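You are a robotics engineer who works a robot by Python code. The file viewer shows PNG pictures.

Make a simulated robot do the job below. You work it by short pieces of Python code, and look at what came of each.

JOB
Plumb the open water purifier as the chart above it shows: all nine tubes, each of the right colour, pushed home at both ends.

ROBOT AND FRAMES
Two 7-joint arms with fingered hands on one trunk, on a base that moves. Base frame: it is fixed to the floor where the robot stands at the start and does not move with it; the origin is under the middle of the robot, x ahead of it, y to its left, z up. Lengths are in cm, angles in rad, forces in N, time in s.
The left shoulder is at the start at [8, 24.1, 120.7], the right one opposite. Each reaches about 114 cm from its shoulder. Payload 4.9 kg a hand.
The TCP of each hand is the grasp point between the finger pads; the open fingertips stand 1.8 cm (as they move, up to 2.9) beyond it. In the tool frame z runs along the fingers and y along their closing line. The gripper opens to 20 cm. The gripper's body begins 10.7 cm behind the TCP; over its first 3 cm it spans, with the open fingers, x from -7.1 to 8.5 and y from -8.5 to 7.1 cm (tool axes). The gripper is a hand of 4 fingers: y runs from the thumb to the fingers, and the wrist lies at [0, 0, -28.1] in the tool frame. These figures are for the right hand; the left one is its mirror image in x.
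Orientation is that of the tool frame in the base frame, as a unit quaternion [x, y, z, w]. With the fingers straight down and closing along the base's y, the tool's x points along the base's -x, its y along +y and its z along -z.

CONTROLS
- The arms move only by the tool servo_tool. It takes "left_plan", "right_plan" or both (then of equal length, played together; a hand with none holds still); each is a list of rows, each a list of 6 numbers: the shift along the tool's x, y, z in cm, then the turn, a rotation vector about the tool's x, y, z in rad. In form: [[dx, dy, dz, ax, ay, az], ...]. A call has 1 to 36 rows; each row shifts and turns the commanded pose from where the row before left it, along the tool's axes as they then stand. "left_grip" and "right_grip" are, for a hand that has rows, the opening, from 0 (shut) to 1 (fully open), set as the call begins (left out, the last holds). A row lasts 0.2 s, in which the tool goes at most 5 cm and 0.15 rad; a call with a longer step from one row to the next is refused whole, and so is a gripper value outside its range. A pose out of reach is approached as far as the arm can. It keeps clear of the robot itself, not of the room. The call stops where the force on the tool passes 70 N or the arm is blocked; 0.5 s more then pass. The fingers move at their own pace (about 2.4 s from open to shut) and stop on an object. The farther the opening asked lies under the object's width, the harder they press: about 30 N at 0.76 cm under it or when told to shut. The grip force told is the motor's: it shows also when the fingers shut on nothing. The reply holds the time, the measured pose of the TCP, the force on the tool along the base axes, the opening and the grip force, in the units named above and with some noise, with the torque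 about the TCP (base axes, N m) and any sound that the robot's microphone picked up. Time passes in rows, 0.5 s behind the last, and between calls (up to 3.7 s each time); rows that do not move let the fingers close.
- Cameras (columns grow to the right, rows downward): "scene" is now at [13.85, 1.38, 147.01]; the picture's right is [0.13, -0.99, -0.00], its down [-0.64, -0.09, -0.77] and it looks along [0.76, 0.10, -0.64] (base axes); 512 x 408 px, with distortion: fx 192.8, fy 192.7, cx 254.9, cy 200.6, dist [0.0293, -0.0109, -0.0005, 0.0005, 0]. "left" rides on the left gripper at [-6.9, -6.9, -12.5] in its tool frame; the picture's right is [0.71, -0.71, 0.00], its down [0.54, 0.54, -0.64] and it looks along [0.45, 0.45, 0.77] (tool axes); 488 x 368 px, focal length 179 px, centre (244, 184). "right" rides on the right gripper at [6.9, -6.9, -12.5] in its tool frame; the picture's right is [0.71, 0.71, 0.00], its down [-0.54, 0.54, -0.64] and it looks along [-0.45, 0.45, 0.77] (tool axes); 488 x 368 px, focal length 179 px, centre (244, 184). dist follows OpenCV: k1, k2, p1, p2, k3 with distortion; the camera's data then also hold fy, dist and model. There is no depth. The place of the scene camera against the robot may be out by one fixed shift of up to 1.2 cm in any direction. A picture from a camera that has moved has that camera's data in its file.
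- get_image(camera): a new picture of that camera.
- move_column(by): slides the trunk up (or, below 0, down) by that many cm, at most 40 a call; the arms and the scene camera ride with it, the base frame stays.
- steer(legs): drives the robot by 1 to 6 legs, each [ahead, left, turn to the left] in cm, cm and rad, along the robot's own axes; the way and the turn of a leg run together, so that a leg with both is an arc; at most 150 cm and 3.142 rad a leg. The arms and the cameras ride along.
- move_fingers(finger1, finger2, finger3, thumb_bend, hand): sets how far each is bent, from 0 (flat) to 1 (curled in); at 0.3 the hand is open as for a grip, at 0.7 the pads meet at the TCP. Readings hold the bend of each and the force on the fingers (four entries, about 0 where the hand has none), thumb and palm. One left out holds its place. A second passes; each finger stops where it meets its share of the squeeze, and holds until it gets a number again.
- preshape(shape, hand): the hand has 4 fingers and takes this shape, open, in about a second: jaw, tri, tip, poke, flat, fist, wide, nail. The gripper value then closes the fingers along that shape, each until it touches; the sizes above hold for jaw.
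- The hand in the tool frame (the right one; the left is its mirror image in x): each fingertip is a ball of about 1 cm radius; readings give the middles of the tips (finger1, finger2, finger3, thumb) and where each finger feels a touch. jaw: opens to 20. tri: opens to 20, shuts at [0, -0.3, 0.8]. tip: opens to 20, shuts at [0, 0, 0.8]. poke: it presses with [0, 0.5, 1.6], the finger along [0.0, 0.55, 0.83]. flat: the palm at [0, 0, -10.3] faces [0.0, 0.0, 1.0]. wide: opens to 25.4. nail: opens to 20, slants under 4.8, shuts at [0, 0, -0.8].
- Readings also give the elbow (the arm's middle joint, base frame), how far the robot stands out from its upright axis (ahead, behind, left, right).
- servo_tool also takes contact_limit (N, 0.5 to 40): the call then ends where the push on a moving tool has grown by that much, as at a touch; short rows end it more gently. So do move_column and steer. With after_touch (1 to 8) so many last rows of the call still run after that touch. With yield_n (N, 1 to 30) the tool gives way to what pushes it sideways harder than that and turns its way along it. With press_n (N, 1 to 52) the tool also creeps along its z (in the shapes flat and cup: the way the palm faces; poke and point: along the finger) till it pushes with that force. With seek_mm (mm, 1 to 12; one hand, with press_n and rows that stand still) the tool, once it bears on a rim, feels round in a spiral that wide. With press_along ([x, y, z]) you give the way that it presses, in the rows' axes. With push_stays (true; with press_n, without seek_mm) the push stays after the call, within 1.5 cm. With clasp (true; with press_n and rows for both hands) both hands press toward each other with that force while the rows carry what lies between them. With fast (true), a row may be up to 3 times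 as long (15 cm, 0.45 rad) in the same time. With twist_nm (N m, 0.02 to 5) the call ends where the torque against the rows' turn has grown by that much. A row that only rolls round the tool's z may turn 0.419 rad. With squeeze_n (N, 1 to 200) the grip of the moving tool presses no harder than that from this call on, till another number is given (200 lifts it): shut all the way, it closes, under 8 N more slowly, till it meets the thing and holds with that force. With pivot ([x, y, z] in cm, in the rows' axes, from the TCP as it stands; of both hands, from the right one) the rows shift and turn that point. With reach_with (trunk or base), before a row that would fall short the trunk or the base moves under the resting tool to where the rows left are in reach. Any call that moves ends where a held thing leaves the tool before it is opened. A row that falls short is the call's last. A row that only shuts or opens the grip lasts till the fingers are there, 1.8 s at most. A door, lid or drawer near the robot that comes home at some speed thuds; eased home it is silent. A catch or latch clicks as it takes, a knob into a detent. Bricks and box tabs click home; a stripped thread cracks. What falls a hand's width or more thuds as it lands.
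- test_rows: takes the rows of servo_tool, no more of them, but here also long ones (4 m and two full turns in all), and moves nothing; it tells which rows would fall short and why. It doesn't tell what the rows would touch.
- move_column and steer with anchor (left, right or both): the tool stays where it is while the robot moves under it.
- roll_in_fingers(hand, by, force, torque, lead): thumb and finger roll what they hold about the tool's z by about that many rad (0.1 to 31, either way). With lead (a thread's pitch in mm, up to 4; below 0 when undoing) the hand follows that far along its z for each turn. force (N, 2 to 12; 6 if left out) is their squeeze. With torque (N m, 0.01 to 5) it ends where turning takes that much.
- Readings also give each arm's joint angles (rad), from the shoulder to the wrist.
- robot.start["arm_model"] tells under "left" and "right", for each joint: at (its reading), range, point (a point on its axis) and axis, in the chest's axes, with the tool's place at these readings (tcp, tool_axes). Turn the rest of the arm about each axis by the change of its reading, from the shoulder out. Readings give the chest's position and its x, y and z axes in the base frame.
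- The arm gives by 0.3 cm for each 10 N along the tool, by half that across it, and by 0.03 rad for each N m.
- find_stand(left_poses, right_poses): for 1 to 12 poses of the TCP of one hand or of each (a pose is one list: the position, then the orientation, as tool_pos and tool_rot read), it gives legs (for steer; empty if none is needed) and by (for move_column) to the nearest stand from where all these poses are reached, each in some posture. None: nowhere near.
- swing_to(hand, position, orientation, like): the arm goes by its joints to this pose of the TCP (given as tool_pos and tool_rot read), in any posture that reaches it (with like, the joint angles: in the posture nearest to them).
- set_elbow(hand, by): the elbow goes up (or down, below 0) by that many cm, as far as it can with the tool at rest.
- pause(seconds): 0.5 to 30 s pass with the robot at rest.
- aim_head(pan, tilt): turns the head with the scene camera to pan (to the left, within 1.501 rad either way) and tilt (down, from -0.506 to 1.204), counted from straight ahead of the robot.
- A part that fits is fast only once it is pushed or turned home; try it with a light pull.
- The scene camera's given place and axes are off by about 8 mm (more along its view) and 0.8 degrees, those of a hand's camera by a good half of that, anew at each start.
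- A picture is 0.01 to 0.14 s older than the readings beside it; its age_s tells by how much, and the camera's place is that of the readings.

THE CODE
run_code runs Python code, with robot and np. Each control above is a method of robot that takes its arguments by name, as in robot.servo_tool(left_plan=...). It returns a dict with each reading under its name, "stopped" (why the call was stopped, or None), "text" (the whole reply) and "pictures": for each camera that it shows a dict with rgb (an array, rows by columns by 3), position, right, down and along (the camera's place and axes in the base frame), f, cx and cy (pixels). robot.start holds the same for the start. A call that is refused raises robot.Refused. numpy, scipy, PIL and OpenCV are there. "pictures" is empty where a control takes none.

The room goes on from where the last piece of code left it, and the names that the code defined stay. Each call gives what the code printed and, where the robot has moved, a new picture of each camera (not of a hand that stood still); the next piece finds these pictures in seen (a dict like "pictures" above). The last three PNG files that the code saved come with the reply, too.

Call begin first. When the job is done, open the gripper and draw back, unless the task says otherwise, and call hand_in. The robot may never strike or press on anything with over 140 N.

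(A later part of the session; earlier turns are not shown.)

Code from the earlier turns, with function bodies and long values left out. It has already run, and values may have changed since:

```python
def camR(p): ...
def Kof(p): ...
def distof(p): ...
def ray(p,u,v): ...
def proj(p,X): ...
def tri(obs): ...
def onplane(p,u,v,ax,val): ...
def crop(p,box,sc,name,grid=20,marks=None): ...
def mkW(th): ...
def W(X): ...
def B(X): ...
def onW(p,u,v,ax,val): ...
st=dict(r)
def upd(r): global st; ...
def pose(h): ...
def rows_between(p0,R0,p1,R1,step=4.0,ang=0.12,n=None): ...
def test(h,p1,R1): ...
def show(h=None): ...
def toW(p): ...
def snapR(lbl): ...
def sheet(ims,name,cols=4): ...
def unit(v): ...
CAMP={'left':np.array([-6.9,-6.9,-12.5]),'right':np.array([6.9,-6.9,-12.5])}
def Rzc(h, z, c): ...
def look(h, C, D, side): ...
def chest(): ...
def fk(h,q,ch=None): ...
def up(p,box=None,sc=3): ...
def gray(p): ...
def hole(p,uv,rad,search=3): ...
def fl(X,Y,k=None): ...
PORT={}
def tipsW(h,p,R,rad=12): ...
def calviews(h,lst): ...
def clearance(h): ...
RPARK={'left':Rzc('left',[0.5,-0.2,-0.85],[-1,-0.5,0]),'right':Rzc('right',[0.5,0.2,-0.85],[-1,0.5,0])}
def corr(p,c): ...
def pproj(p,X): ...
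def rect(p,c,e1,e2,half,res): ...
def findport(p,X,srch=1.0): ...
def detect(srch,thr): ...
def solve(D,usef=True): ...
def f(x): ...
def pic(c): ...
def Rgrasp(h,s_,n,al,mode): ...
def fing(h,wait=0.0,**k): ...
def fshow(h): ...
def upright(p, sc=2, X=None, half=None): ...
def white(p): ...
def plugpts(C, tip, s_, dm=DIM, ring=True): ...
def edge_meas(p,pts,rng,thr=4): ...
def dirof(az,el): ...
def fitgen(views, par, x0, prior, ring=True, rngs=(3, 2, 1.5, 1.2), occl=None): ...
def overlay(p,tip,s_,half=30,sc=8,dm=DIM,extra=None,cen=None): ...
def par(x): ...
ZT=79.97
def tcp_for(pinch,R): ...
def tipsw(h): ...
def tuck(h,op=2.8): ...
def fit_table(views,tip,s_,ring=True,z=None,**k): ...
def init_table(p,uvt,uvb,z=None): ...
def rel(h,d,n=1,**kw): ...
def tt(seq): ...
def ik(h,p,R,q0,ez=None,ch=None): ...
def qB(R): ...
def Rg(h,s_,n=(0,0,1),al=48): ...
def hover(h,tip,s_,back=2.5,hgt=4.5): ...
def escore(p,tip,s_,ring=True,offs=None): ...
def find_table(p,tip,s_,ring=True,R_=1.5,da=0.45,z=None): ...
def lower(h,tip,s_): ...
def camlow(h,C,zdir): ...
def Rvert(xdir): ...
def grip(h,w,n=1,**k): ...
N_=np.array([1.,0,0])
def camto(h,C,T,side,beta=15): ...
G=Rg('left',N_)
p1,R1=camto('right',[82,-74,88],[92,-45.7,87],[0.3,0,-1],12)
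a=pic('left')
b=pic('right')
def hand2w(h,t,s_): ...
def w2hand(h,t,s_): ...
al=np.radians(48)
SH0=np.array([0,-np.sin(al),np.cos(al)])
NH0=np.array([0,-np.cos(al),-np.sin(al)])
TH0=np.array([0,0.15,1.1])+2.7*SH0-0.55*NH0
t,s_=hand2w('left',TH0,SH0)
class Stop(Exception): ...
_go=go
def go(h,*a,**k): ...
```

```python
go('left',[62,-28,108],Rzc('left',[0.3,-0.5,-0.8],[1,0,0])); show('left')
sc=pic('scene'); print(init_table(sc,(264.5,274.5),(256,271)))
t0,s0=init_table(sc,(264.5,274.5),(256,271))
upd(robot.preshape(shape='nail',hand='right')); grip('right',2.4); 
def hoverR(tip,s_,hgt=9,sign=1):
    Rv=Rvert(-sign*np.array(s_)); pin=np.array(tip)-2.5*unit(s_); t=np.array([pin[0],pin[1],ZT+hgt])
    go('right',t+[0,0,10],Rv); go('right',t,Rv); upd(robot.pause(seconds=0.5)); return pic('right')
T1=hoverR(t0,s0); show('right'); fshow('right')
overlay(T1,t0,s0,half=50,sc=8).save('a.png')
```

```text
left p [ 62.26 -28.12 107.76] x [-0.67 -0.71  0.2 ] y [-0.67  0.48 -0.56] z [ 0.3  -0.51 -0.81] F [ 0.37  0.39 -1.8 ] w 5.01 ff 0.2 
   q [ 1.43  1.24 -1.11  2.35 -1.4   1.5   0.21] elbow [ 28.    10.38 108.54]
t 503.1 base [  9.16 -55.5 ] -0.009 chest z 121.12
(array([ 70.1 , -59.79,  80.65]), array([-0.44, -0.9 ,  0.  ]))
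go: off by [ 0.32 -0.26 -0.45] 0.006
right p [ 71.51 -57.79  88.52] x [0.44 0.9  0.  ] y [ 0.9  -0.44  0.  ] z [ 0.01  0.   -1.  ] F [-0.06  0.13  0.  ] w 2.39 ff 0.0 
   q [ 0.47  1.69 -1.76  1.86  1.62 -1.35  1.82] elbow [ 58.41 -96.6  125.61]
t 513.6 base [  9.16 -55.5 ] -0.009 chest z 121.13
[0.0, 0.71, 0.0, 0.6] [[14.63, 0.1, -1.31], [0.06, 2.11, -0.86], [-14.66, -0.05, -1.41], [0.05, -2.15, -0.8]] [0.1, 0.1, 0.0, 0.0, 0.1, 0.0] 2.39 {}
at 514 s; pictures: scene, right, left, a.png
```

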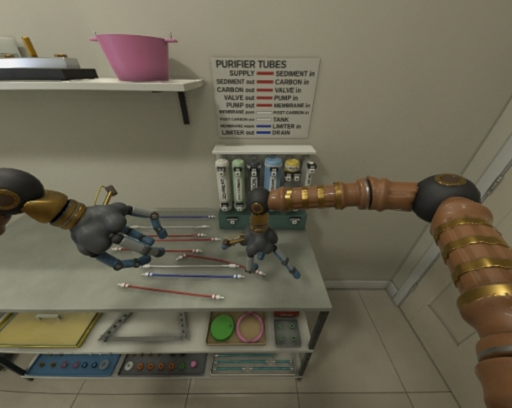

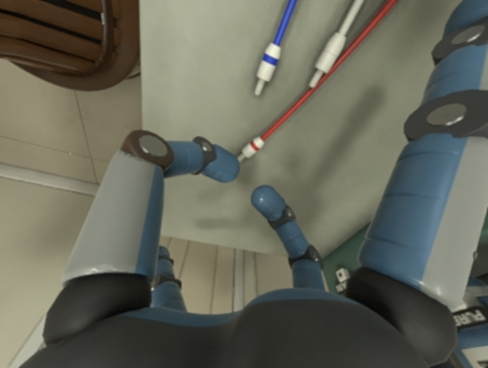

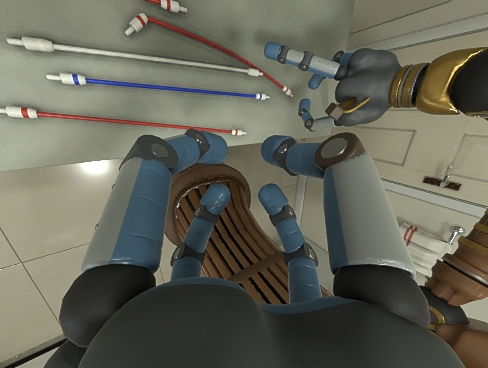

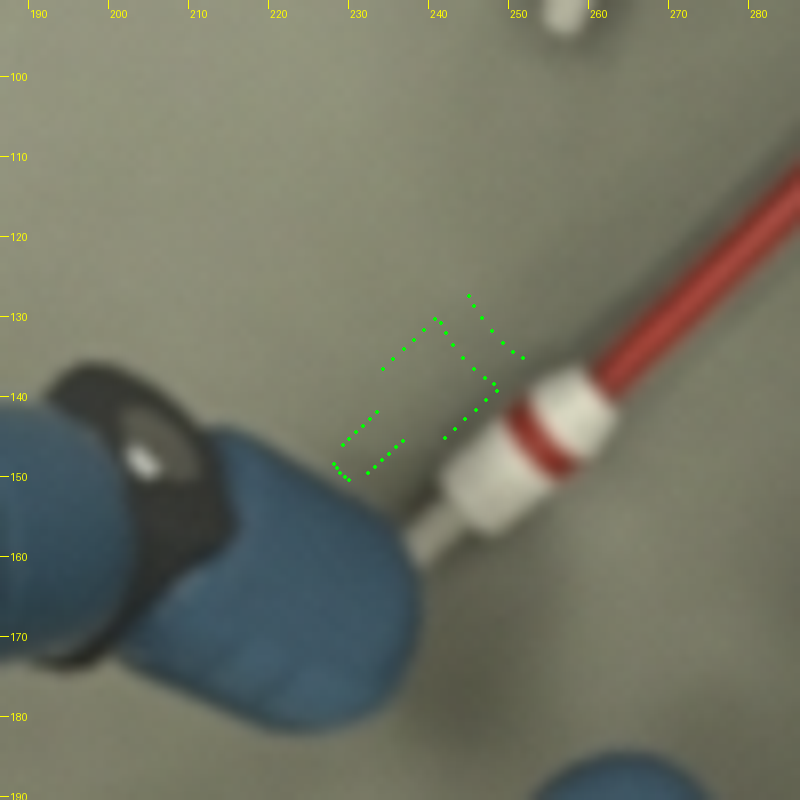

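```python
t1,s1=init_table(T1,(236,162),(254,145.5)); tipA,sA,info=find_table(T1,t1,s1,R_=0.8); print(tipA,sA,info); overlay(T1,tipA,sA).save('a.png')
def settle(h,p1,R1,n=2,tol=0.1):
    for i in range(n):
        p,R=pose(h)
        if np.linalg.norm(p-p1)<tol: break
        go(h,p1,R1,step=1)
def nailpick(tip,s_,sign=1,a=2.5,sq=10):
    h='right'; Rv=Rvert(-sign*np.array(s_)); pin=np.array(tip)-a*unit(s_)
    go(h,[pin[0],pin[1],ZT+2.5],Rv,step=2); settle(h,np.array([pin[0],pin[1],ZT+2.0]),Rv)
    go(h,[pin[0],pin[1],ZT+0.8],Rv,step=0.5)
    upd(robot.servo_tool(right_plan=[[0]*6]*4,press_n=3)); print(pose(h)[0],pin); fshow(h)
    upd(robot.servo_tool(right_plan=[[0]*6]*6,right_grip=0,squeeze_n=sq,press_n=3)); print(pose(h)[0]); fshow(h)
    rel(h,[0,0,2.4],3); fshow(h)
nailpick(tipA,sA)
crop(pic('right'),(200,140,290,230),8,'b.png')
```

```text
[ 71.63 -60.98  80.49] [-0.41 -0.91 -0.06] (np.float64(34.9), 42, 43, 0.17)
[ 72.55 -58.63  80.34] [ 72.66 -58.71  80.65]
[0.0, 0.71, 0.0, 0.6] [[14.63, 0.1, -1.31], [0.06, 2.11, -0.86], [-14.66, -0.05, -1.41], [0.05, -2.15, -0.8]] [0.0, 0.0, 0.0, 0.0, 0.1, 0.0] 2.39 {}
[ 72.58 -58.69  80.65]
[0.1, 0.74, 0.17, 0.63] [[13.81, 0.0, -0.69], [-0.07, 1.41, -0.77], [-12.94, -0.12, -0.08], [-0.03, -1.29, -0.74]] [0.1, 9.0, 3.7, 0.0, 8.8, 0.0] 0.8 {'right_touch': [None, [-0.03, 0.73, -0.69], [-12.84, -0.04, 0.78], [-0.08, -0.57, -0.74]]}
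[0.24, 0.74, 0.26, 0.63] [[11.88, -0.03, 0.56], [-0.05, 1.31, -0.8], [-11.61, -0.04, 0.63], [-0.03, -1.29, -0.74]] [0.0, 8.9, 0.0, 0.0, 8.8, 0.0] 0.8 {'right_touch': [None, [-0.01, 0.75, -0.7], None, [0.04, -0.56, -0.64]]}
at 522 s; pictures: scene, right, a.png, b.png
```

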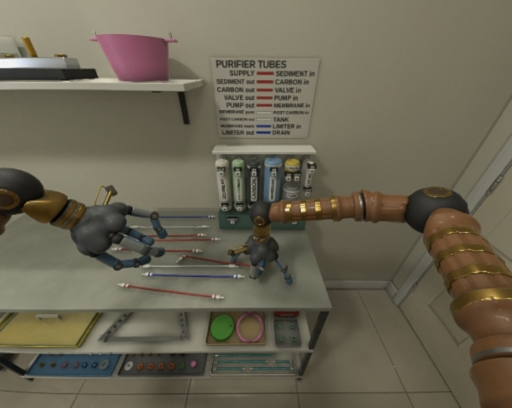

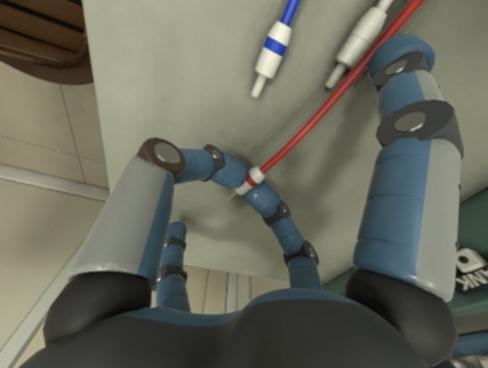

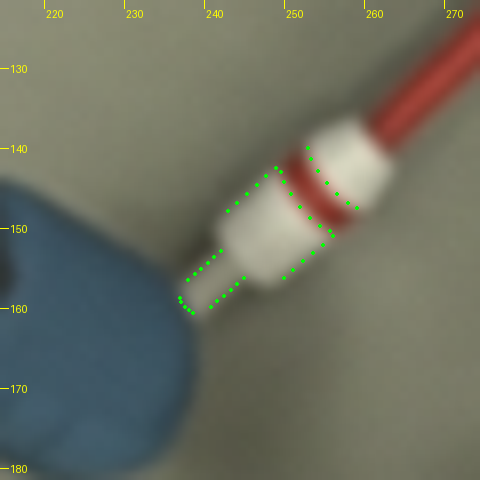

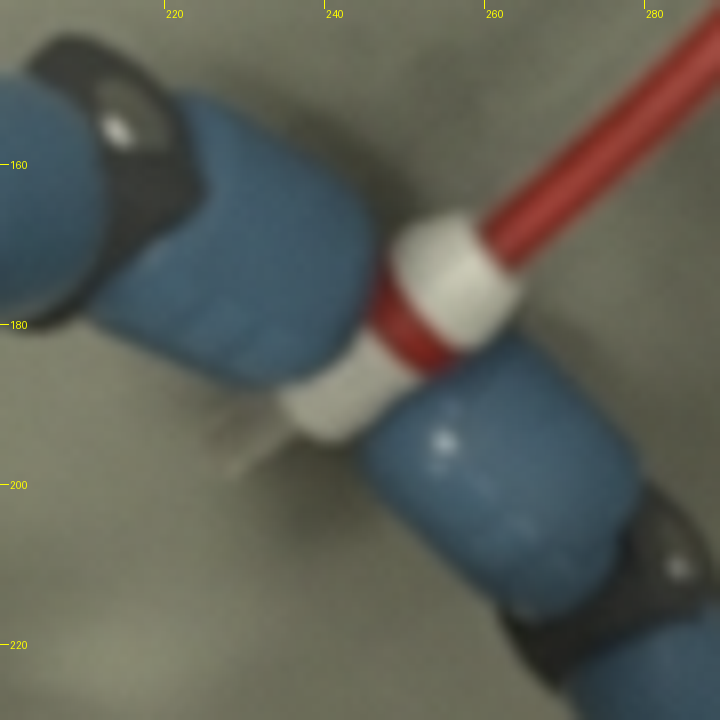

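```python
def Rxz(x,z):
    z=unit(z); x=np.array(x,float); x=unit(x-z*(x@z)); return np.array([x,np.cross(z,x),z]).T
RH=Rxz([0,1,0],[0.6,0,-0.8])
go('right',d=[0,2,14],step=2); fshow('right')
go('right',[75,-64,126],RH,step=2); fshow('right'); show('right')
upd(robot.pause(seconds=3)); fshow('right')
a=pic('scene'); upd(robot.pause(seconds=0.5)); b=pic('scene')
sheet([crop(p,(160,90,330,290),4,None) for p in (a,b)],'a.png',2)
```

```text
[0.26, 0.74, 0.26, 0.63] [[11.47, -0.01, 0.77], [-0.05, 1.31, -0.8], [-11.61, -0.04, 0.63], [-0.03, -1.29, -0.74]] [0.1, 8.9, 0.0, 0.1, 8.8, 0.1] 0.78 {'right_touch': [None, [0.02, 0.71, -0.67], None, [-0.1, -0.59, -0.71]]}
[0.26, 0.74, 0.26, 0.63] [[11.47, -0.01, 0.77], [-0.05, 1.31, -0.8], [-11.61, -0.04, 0.63], [-0.03, -1.29, -0.74]] [0.1, 8.6, 0.1, 0.1, 8.8, 0.0] 0.78 {'right_touch': [None, [-0.05, 0.71, -0.58], None, [0.0, -0.57, -0.6]]}
right p [ 75.37 -64.19 125.87] x [0.01 1.   0.  ] y [ 0.8  -0.01  0.6 ] z [ 0.6 -0.  -0.8] F [-1.43  0.45 -0.4 ] w 0.78 ff 10.3 
   q [ 0.73  1.96 -1.14  2.06  1.48 -1.63  1.39] elbow [  49.93 -104.03  139.87]
t 529.0 base [  9.16 -55.5 ] -0.009 chest z 121.14
[0.26, 0.74, 0.26, 0.63] [[11.47, -0.01, 0.77], [-0.05, 1.31, -0.8], [-11.61, -0.04, 0.63], [-0.03, -1.29, -0.74]] [0.1, 8.3, 0.1, 0.1, 8.6, 0.0] 0.77 {'right_touch': [None, [-0.05, 0.69, -0.55], None, [-0.04, -0.69, -0.66]]}
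at 533 s; pictures: scene, right, a.png
```

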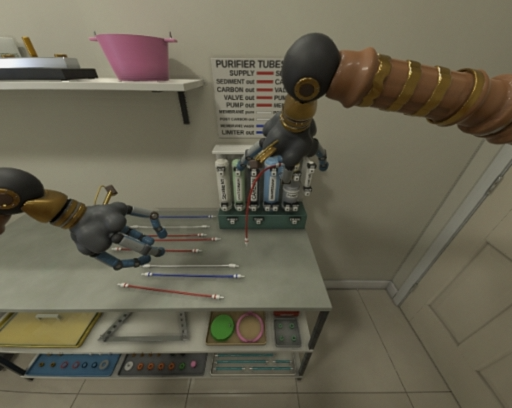

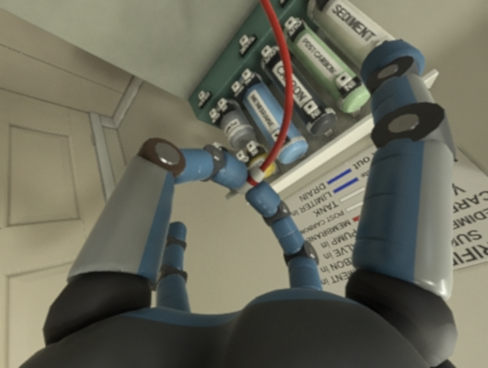

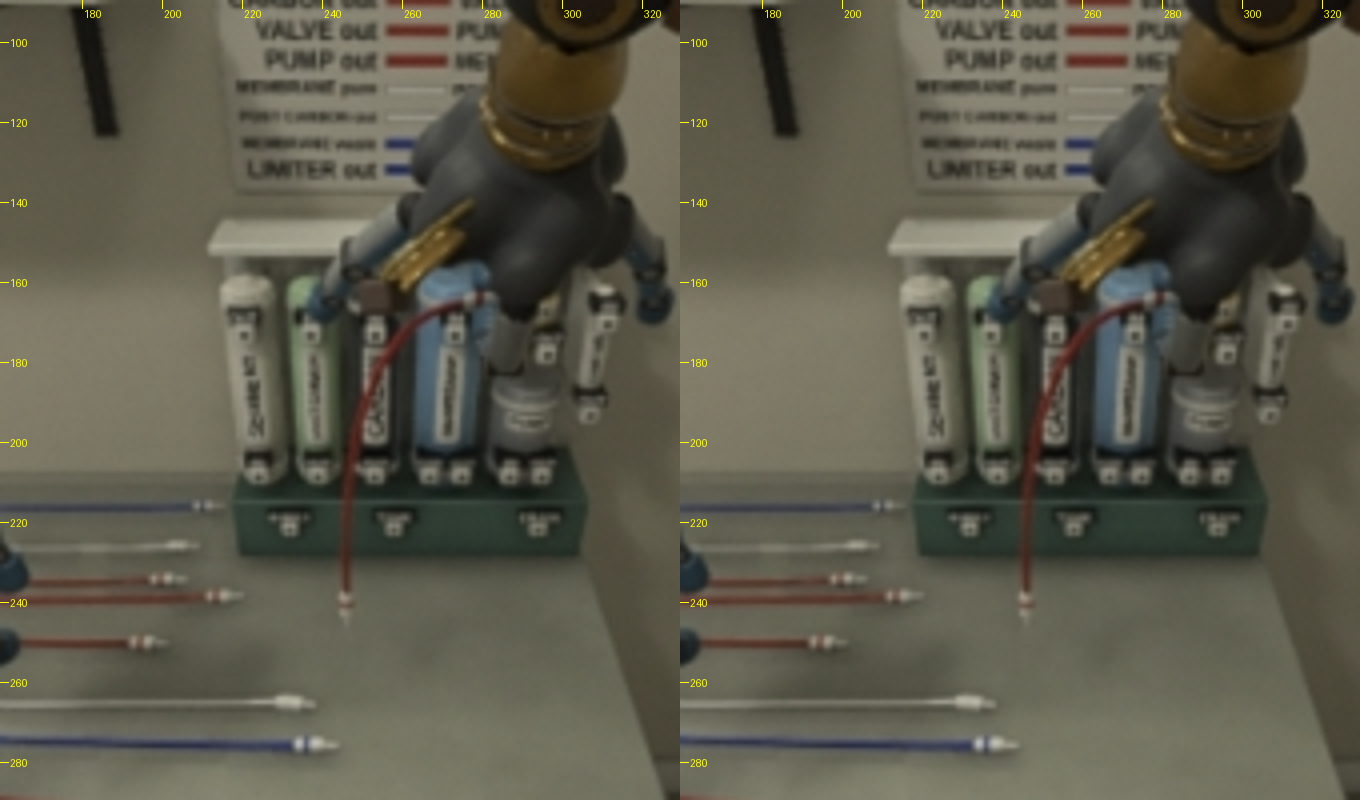

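```python
grip('right',0,1,squeeze_n=3); fshow('right')
b=pic('scene'); X=onplane(b,245.6,240.5,0,75.3); print(X)
GZ=unit([0,-0.57,-0.82]); GR=Rzc('left',GZ,[1,0,0])
print(test('left',X+[0,7,0],GR))
go('left',X+[0,16,2],GR,grip=1.0); show('left')
go('left',X+[0,7,1],GR); a1=pic('left'); sc1=pic('scene'); fshow('right')
crop(a1,(0,0,488,368),2.5,'a.png')
```

```text
[0.26, 0.73, 0.25, 0.63] [[11.6, 0.03, 0.63], [-0.05, 1.31, -0.8], [-11.7, 0.06, 0.63], [-0.03, -1.29, -0.74]] [0.0, 5.2, 0.0, 0.0, 5.5, 0.0] 0.76 {'right_touch': [None, [-0.1, 0.69, -0.56], None, [0.04, -0.62, -0.6]]}
[ 75.3  -52.37  94.36]
every row is in reach
left fingertips at the last pose, as now bent (base frame): [[88.4, -13.0, 92.3], [83.9, -14.8, 92.3], [85.3, -18.5, 95.0], [89.9, -16.8, 95.1]]
left p [ 75.78 -36.59  96.14] x [-0.71 -0.58  0.4 ] y [-0.71  0.58 -0.4 ] z [ 0.   -0.57 -0.82] F [0.74 0.25 0.2 ] w 19.91 ff 0.0 
   q [ 1.03  1.23 -1.3   1.85 -1.41  1.48  0.01] elbow [ 43.3    3.   107.12]
t 535.3 base [  9.16 -55.5 ] -0.011 chest z 121.03
[0.15, 0.74, 0.15, 0.63] [[13.18, -0.03, -0.2], [-0.11, 1.48, -0.8], [-13.16, 0.0, -0.27], [-0.03, -1.29, -0.74]] [0.1, 2.0, 0.0, 0.0, 2.0, 0.0] 0.79 {'right_touch': [None, [-0.58, 0.7, -0.16], None, [-0.58, -0.68, 0.1]]}
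at 537 s; pictures: scene, left, a.png
```

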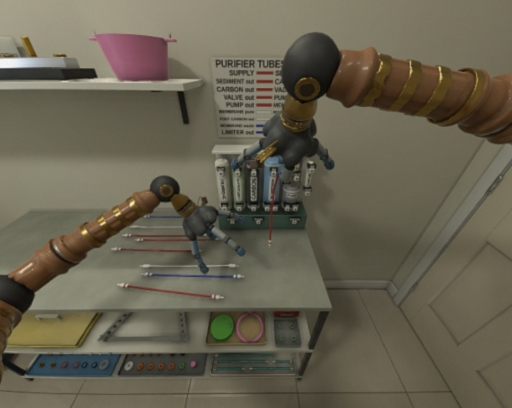

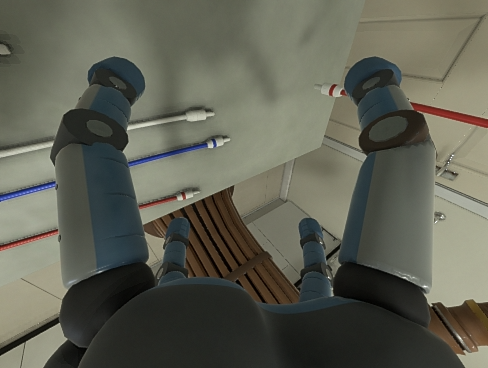

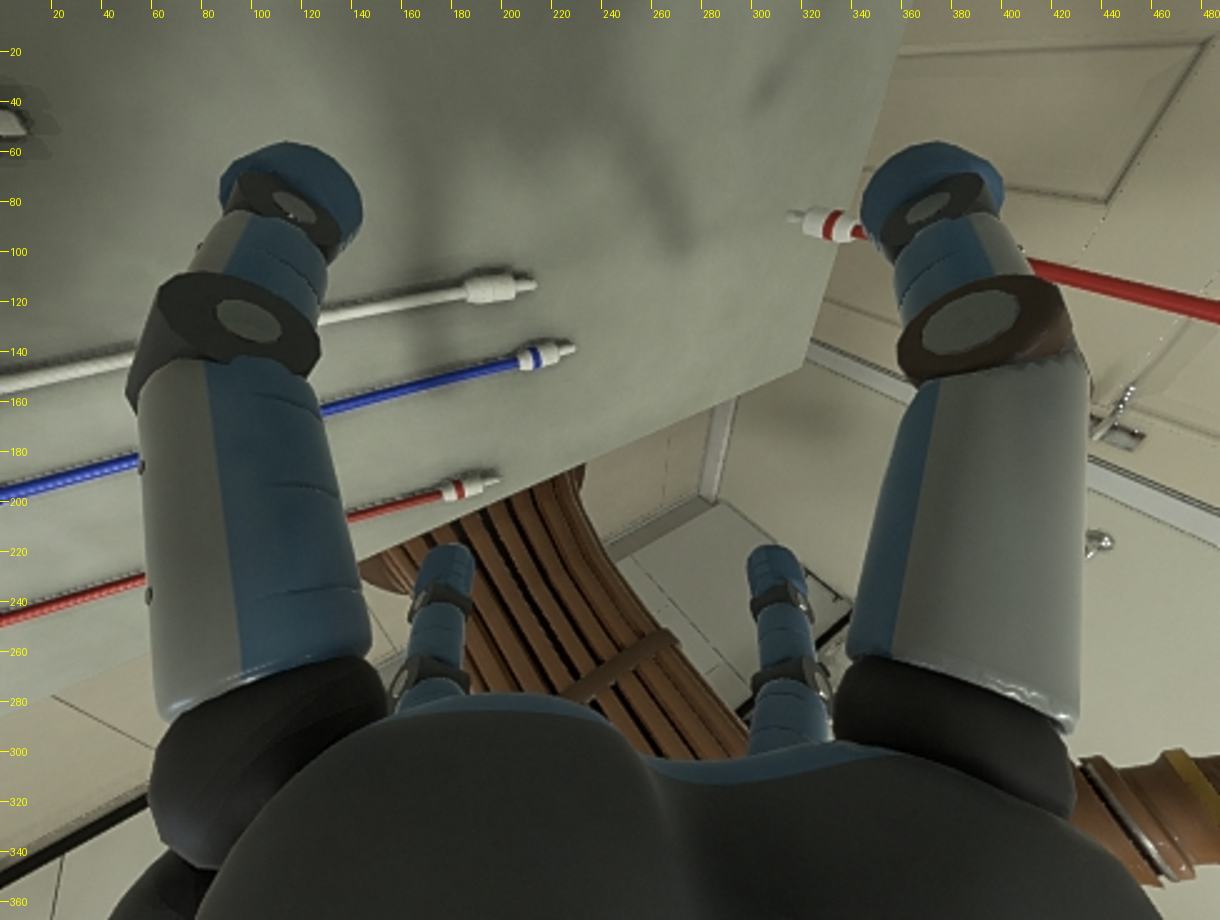

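```python
a1=pic('left'); sc1=pic('scene'); c1=pic('right')
sheet([crop(a1,(250,30,450,190),3,None),crop(sc1,(200,130,340,290),3,None),crop(c1,(170,100,330,260),3,None)],'a.png',3)
```

```text
at 540 s; pictures: a.png
```

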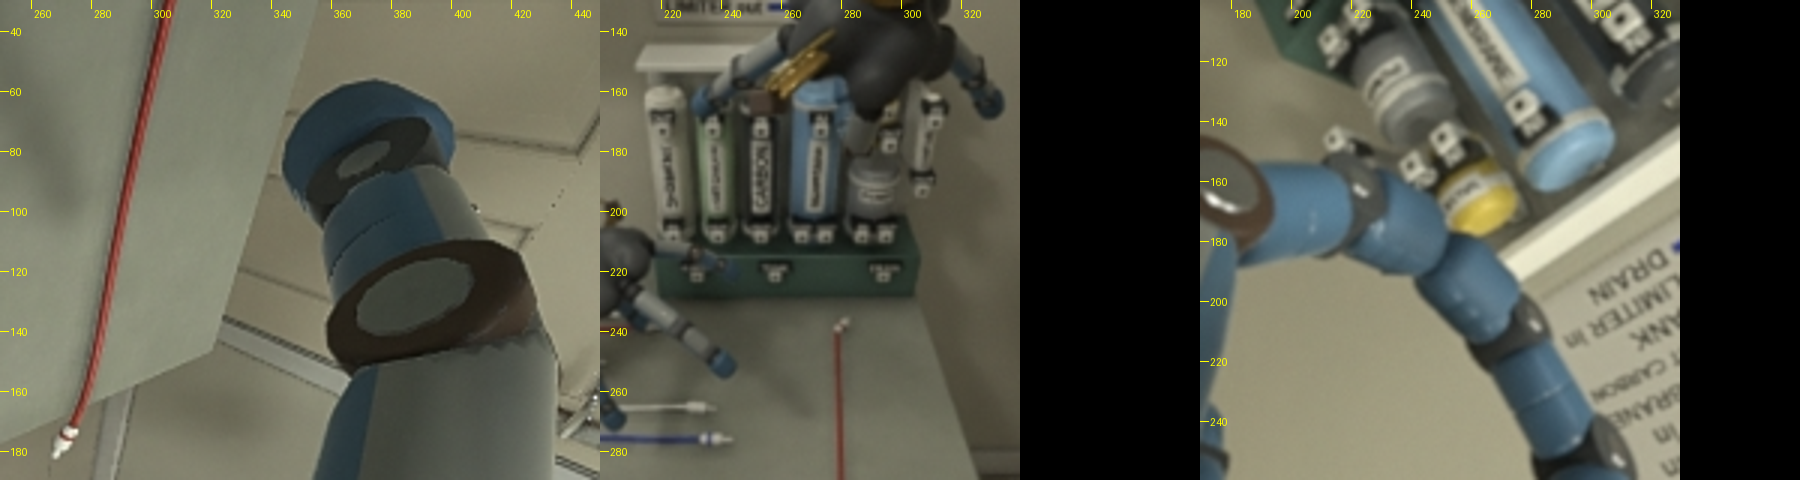

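```python
grip('right',2.4,2,squeeze_n=12)
go('left',[62,-28,108]); 
go('right',[72,-72,104],Rvert([0,1,0])); upd(robot.pause(seconds=0.5)); a=pic('right'); b=pic('scene')
crop(a,(0,0,488,368),2.5,'a.png'); crop(b,(200,200,350,350),6,'b.png')
```

```text
at 547 s; pictures: scene, right, left, a.png, b.png
```

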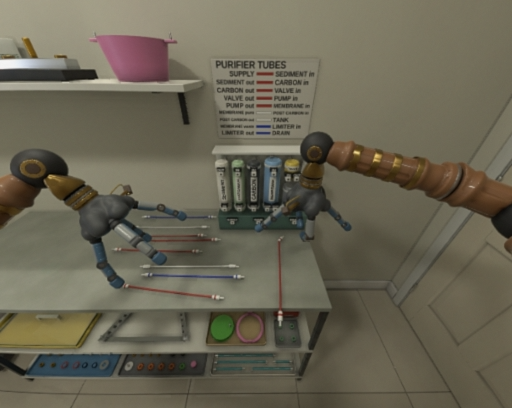

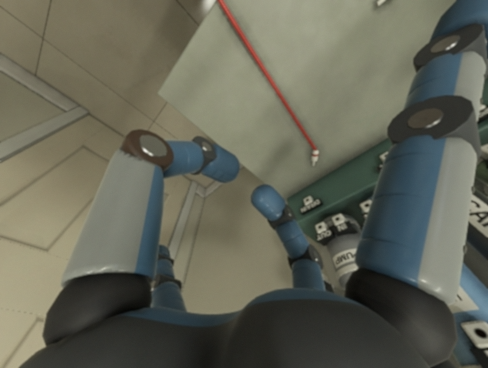

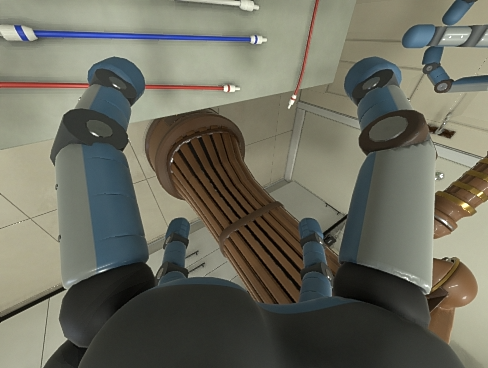

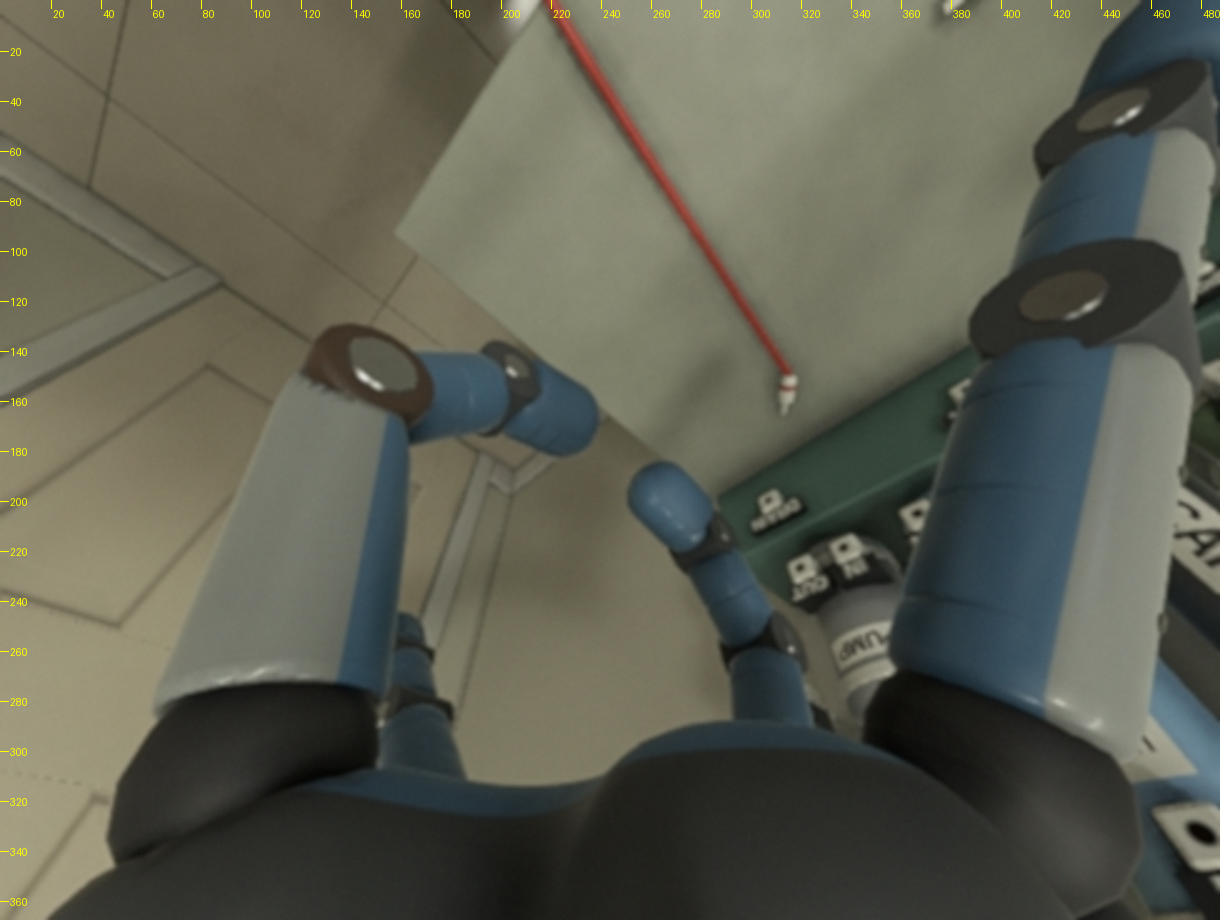

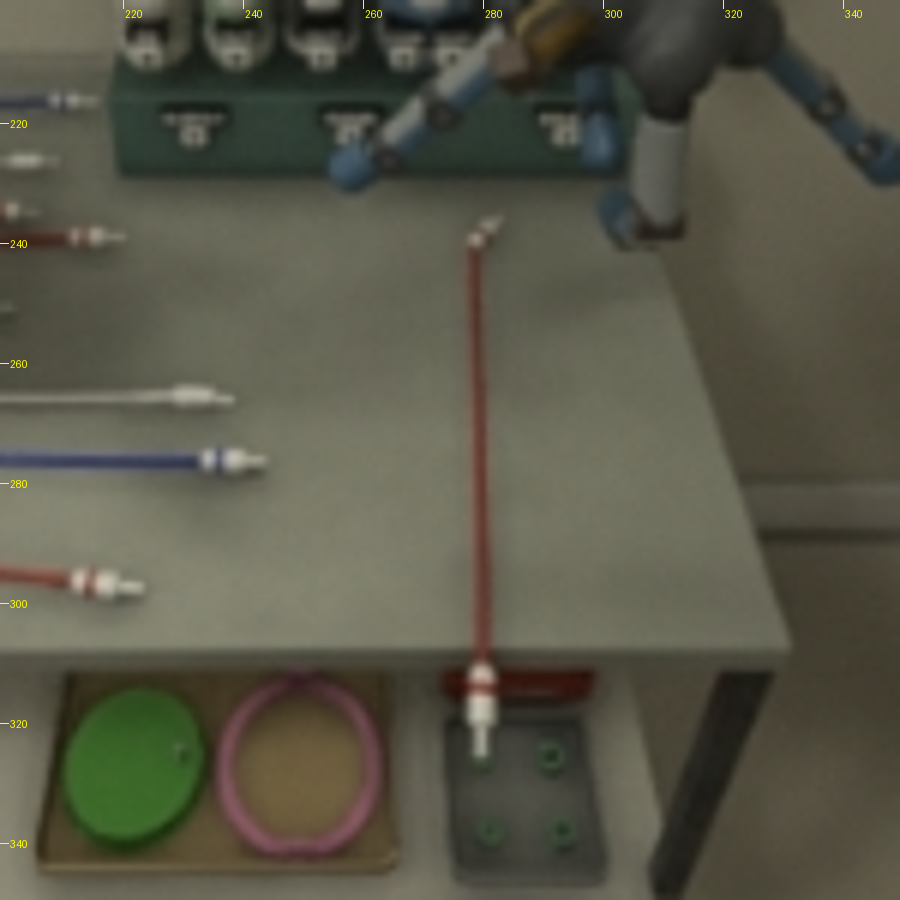

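```python
def colmask(p,col):
    im=p['rgb'].astype(float); r,g,b=im[...,0],im[...,1],im[...,2]
    if col=='red': return (r-np.maximum(g,b))/(r+10)
    if col=='blue': return (b-np.maximum(r,g*1.0))/(b+10)
print([onplane(a,*uv,2,ZT+0.33) for uv in((224,10),(266,76),(292,116),(315,149))], init_table(a,(313,165),(315,154)), 'corner',onplane(a,157.5,92.5,2,ZT),onplane(a,215,0,2,ZT))
A_=onplane(a,266,76,2,ZT+.33);B_=onplane(a,315,149,2,ZT+.33); d=unit(B_-A_); pin=A_+d*(78-A_[0])/d[0]; print(pin,d)
h='right'; Rv=Rvert(-d)
go(h,[pin[0],pin[1],ZT+12],Rv); go(h,[pin[0],pin[1],ZT+3],Rv,step=2); settle(h,np.array([pin[0],pin[1],ZT+2.0]),Rv); show(h)
a2=pic('right'); crop(a2,(190,100,310,230),6,'a.png',marks=pproj(a2,np.array([pin+d*k for k in(-4,-2,0,2,4)])))
```

```text
[array([ 61.04, -66.05,  80.3 ]), array([ 71.75, -67.08,  80.3 ]), array([ 80.81, -67.86,  80.3 ]), array([ 90.77, -68.45,  80.3 ])] (array([ 94.11, -71.04,  80.65]), array([ 0.78, -0.63,  0.  ])) corner [ 59.55 -83.36  79.97] [ 59.42 -66.2   79.97]
[ 78.   -67.53  80.3 ] [ 1.   -0.07  0.  ]
right p [ 77.98 -67.77  81.95] x [-1.    0.07  0.  ] y [0.07 1.   0.  ] z [-0.  0. -1.] F [ 0.71 -0.38 -0.2 ] w 2.31 ff 0.1 
   q [ 0.63  1.41 -1.66  1.72  1.4  -1.51 -0.41] elbow [  54.74 -102.3   113.3 ]
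t 553.2 base [  9.16 -55.5 ] -0.009 chest z 121.15
at 553 s; pictures: scene, right, a.png
```

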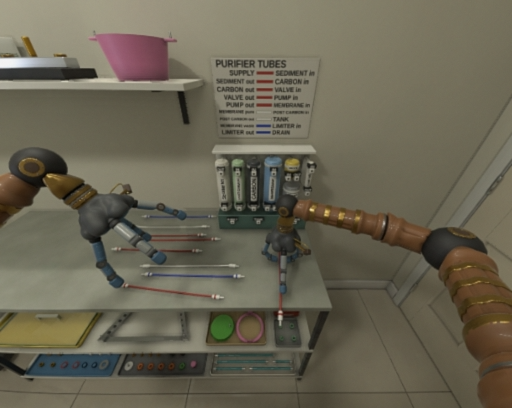

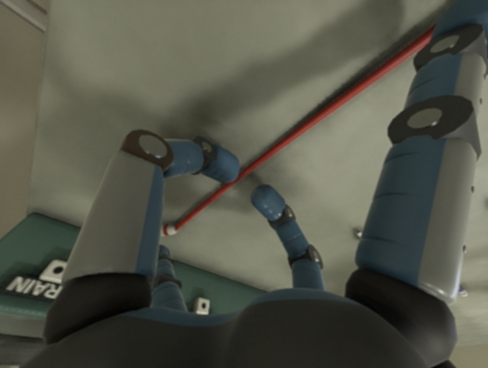

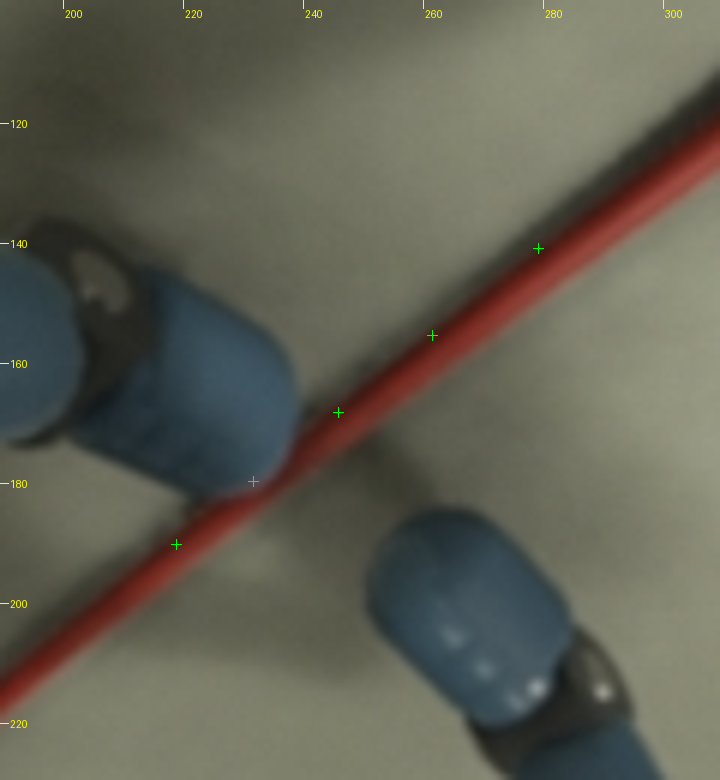

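```python
X=onplane(a2,248.5,170,2,ZT+.33); print(X); pin=X
go(h,[pin[0],pin[1],ZT+0.8],Rv,step=0.5); settle(h,np.array([pin[0],pin[1],ZT+0.6]),Rv)
upd(robot.servo_tool(right_plan=[[0]*6]*7,press_n=3)); print(pose(h)[0],pin); fshow(h)
upd(robot.servo_tool(right_plan=[[0]*6]*6,right_grip=0,squeeze_n=10,press_n=3)); print(pose(h)[0]); fshow(h)
rel(h,[0,0,2.4],3); fshow(h); a=pic(h)
rel(h,[0,0,4],3); fshow(h)
for i in range(3): upd(robot.pause(seconds=10)); fshow(h)
b=pic(h); sheet([crop(p,(200,140,290,230),7,None) for p in (a,b)],'a.png',2)
```

```text
[ 77.99 -67.2   80.3 ]
[ 77.77 -67.06  80.23] [ 77.99 -67.2   80.3 ]
[0.0, 0.71, 0.0, 0.6] [[14.55, 0.0, -1.28], [-0.02, 2.11, -0.79], [-14.6, 0.03, -1.31], [0.0, -2.2, -0.87]] [0.0, 0.4, 0.1, 0.0, 0.5, 0.0] 2.36 {'right_touch': [None, [0.05, 2.08, 0.2], None, [-0.06, -2.19, 0.14]]}
[ 77.84 -67.16  80.31]
[0.0, 0.74, 0.11, 0.66] [[13.96, 0.03, -0.79], [0.02, 0.95, -0.63], [-13.65, 0.04, -0.57], [0.04, -0.81, -0.73]] [0.1, 0.0, 2.4, 0.0, 0.0, 0.1] 0.0 {'right_touch': [None, None, [-13.69, 0.0, 0.17], None]}
[0.18, 0.74, 0.18, 0.66] [[12.64, -0.05, 0.32], [0.02, 0.95, -0.63], [-12.45, 0.06, 0.33], [0.04, -0.81, -0.73]] [0.0, 0.0, 0.0, 0.1, 0.0, 0.1] 0.0 {}
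[0.18, 0.74, 0.18, 0.66] [[12.52, 0.05, 0.31], [0.02, 0.95, -0.63], [-12.45, 0.06, 0.33], [0.04, -0.81, -0.73]] [0.0, 0.0, 0.0, 0.0, 0.0, 0.0] 0.0 {}
[0.18, 0.74, 0.18, 0.66] [[12.52, 0.05, 0.31], [0.02, 0.95, -0.63], [-12.45, 0.06, 0.33], [0.04, -0.81, -0.73]] [0.1, 0.0, 0.0, 0.0, 0.0, 0.0] 0.0 {}
[0.26, 0.74, 0.18, 0.66] [[11.47, -0.05, 0.61], [-0.05, 1.07, -0.65], [-12.45, 0.06, 0.33], [0.04, -0.81, -0.73]] [0.0, 0.0, 0.0, 0.1, 0.0, 0.0] 0.0 {}
[0.26, 0.74, 0.18, 0.66] [[11.47, -0.05, 0.61], [0.0, 1.17, -0.67], [-12.6, 0.01, 0.21], [0.04, -0.81, -0.73]] [0.0, 0.1, 0.0, 0.1, 0.1, 0.1] 0.0 {}
at 591 s; pictures: scene, right, a.png
```

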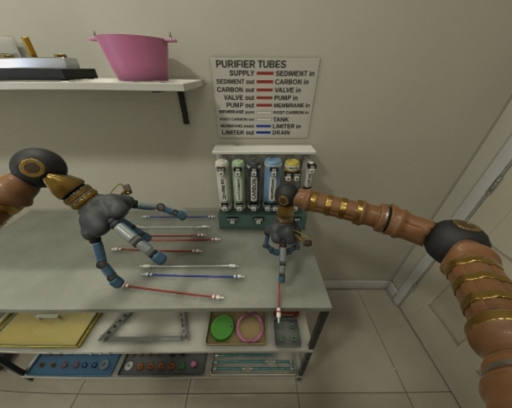

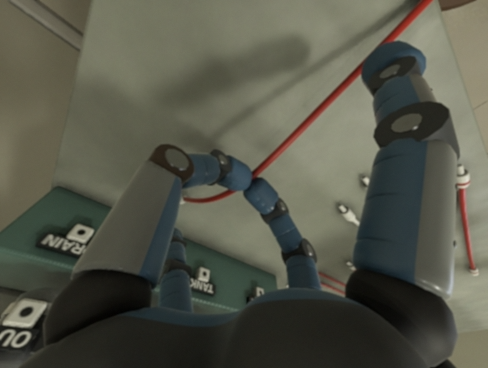

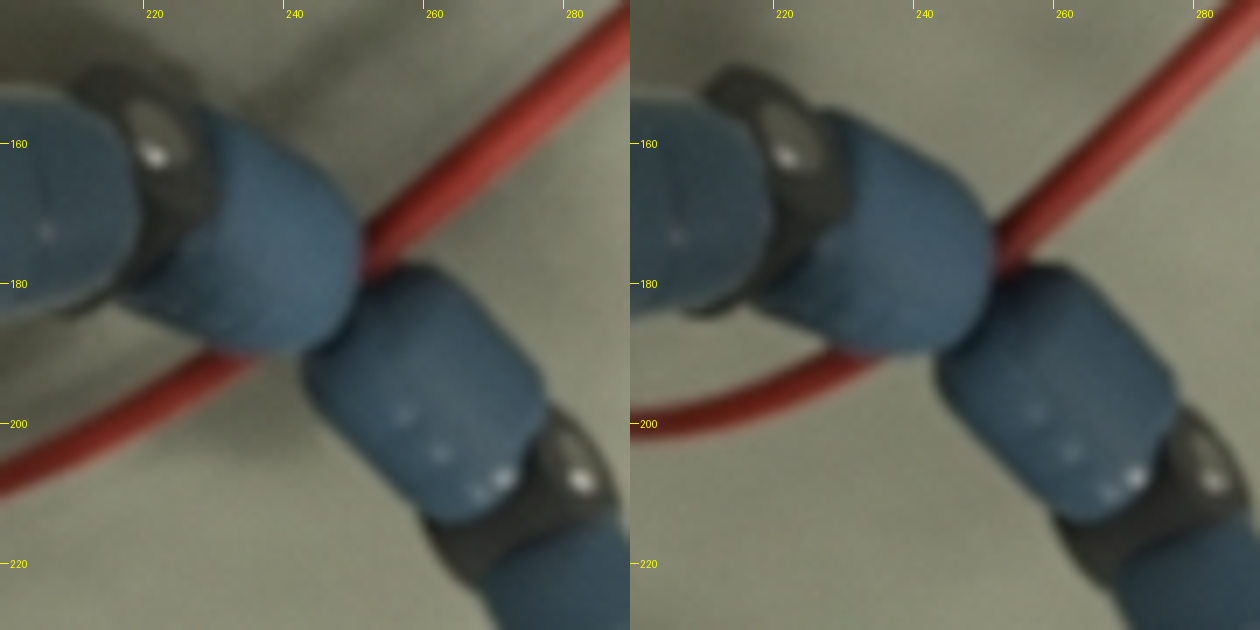

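```python
go('right',[80,-68,100],Rv,step=2); a=pic('scene')
go('right',[77,-66,108],Rvert([0,1,0]),step=2,ang=0.08); b=pic('scene')
go('right',[75,-66,122],Rxz([0,1,0],[0.3,0,-0.95]),step=2); upd(robot.pause(seconds=5)); c=pic('scene'); fshow('right'); show('right')
sheet([crop(p,(190,110,350,330),3.5,None) for p in (a,b,c)],'a.png',3)
```

```text
[0.26, 0.74, 0.18, 0.66] [[11.47, -0.05, 0.61], [0.12, 1.06, -0.68], [-12.65, -0.03, 0.23], [0.04, -0.81, -0.73]] [0.0, 0.0, 0.0, 0.1, 0.0, 0.0] 0.0 {}
right p [ 74.99 -66.05 121.98] x [-0.  1.  0.] y [0.96 0.   0.3 ] z [ 0.3   0.   -0.96] F [-0.22 -0.02 -0.1 ] w 0.0 ff 10.0 
   q [ 0.68  1.91 -1.18  1.86  1.72 -1.73  1.23] elbow [  51.61 -103.37  136.88]
t 604.4 base [  9.16 -55.5 ] -0.009 chest z 120.64
at 604 s; pictures: scene, right, a.png
```

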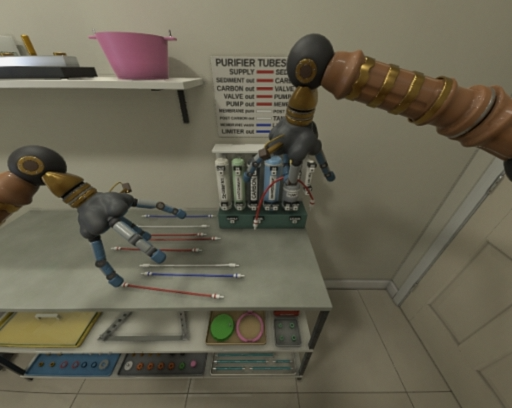

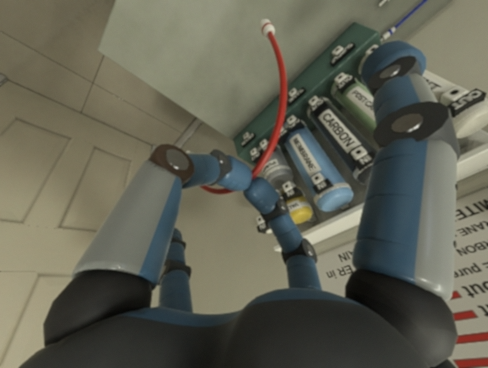

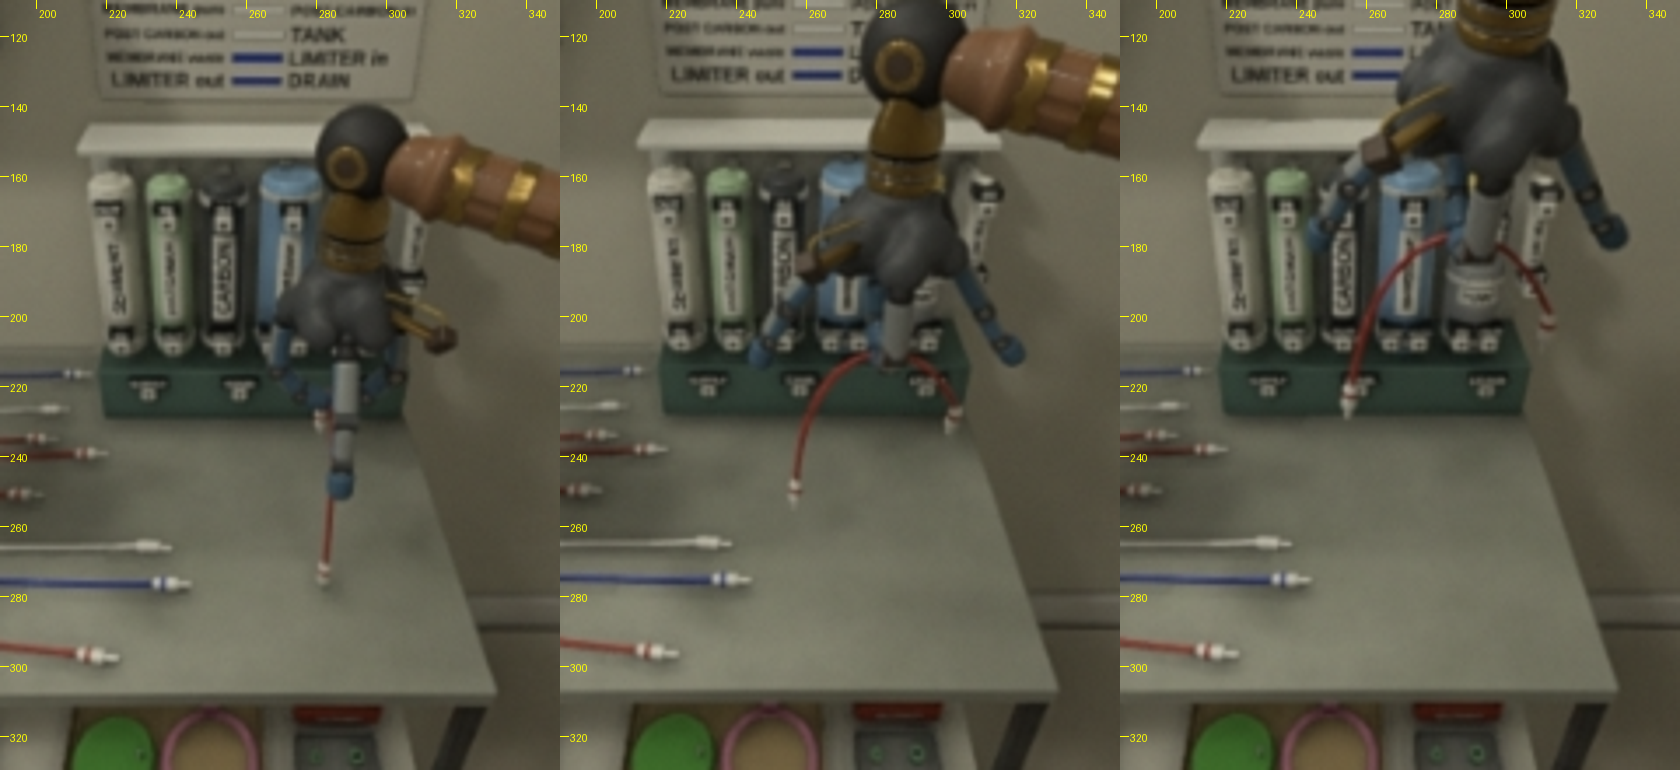

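```python
fing('right',0.5,f1=0.4); fshow('right')
c=pic('scene'); b=pic('right'); X,e=tri([(c,255,222.5),(b,267,27)]); print(X,e)
GZ=unit([0,-np.sin(np.radians(24)),-np.cos(np.radians(24))]); GR=Rzc('left',GZ,[1,0,0])
go('left',X+[0,18,-2],GR,grip=0.8); go('left',X+[0,6,0],GR); upd(robot.pause(seconds=0.5)); show('left')
a=pic('left'); b=pic('right'); c=pic('scene')
sheet([crop(a,(200,60,380,240),4,None,marks=pproj(a,X)),crop(b,(230,0,320,90),8,None,marks=pproj(b,X))],'a.png',2)
```

```text
[0.32, 0.74, 0.18, 0.66] [[10.48, -0.04, 0.88], [0.12, 1.06, -0.68], [-12.65, -0.03, 0.23], [0.04, -0.81, -0.73]] [0.0, 0.0, 0.0, 0.0, 0.0, 0.0] 9.12 {}
[ 75.65 -56.27 102.56] [array([1. , 0.2]), array([ 2.3, -2. ])]
left p [ 75.57 -50.65 102.63] x [-0.71 -0.65  0.28] y [-0.71  0.65 -0.29] z [ 0.   -0.4  -0.91] F [-0.17  0.39 -0.8 ] w 15.54 ff 0.0 
   q [ 0.71  1.44 -1.29  1.85 -1.45  1.5   0.35] elbow [ 54.    -5.25 116.54]
t 609.9 base [  9.16 -55.5 ] -0.009 chest z 120.96
at 610 s; pictures: scene, right, left, a.png
```

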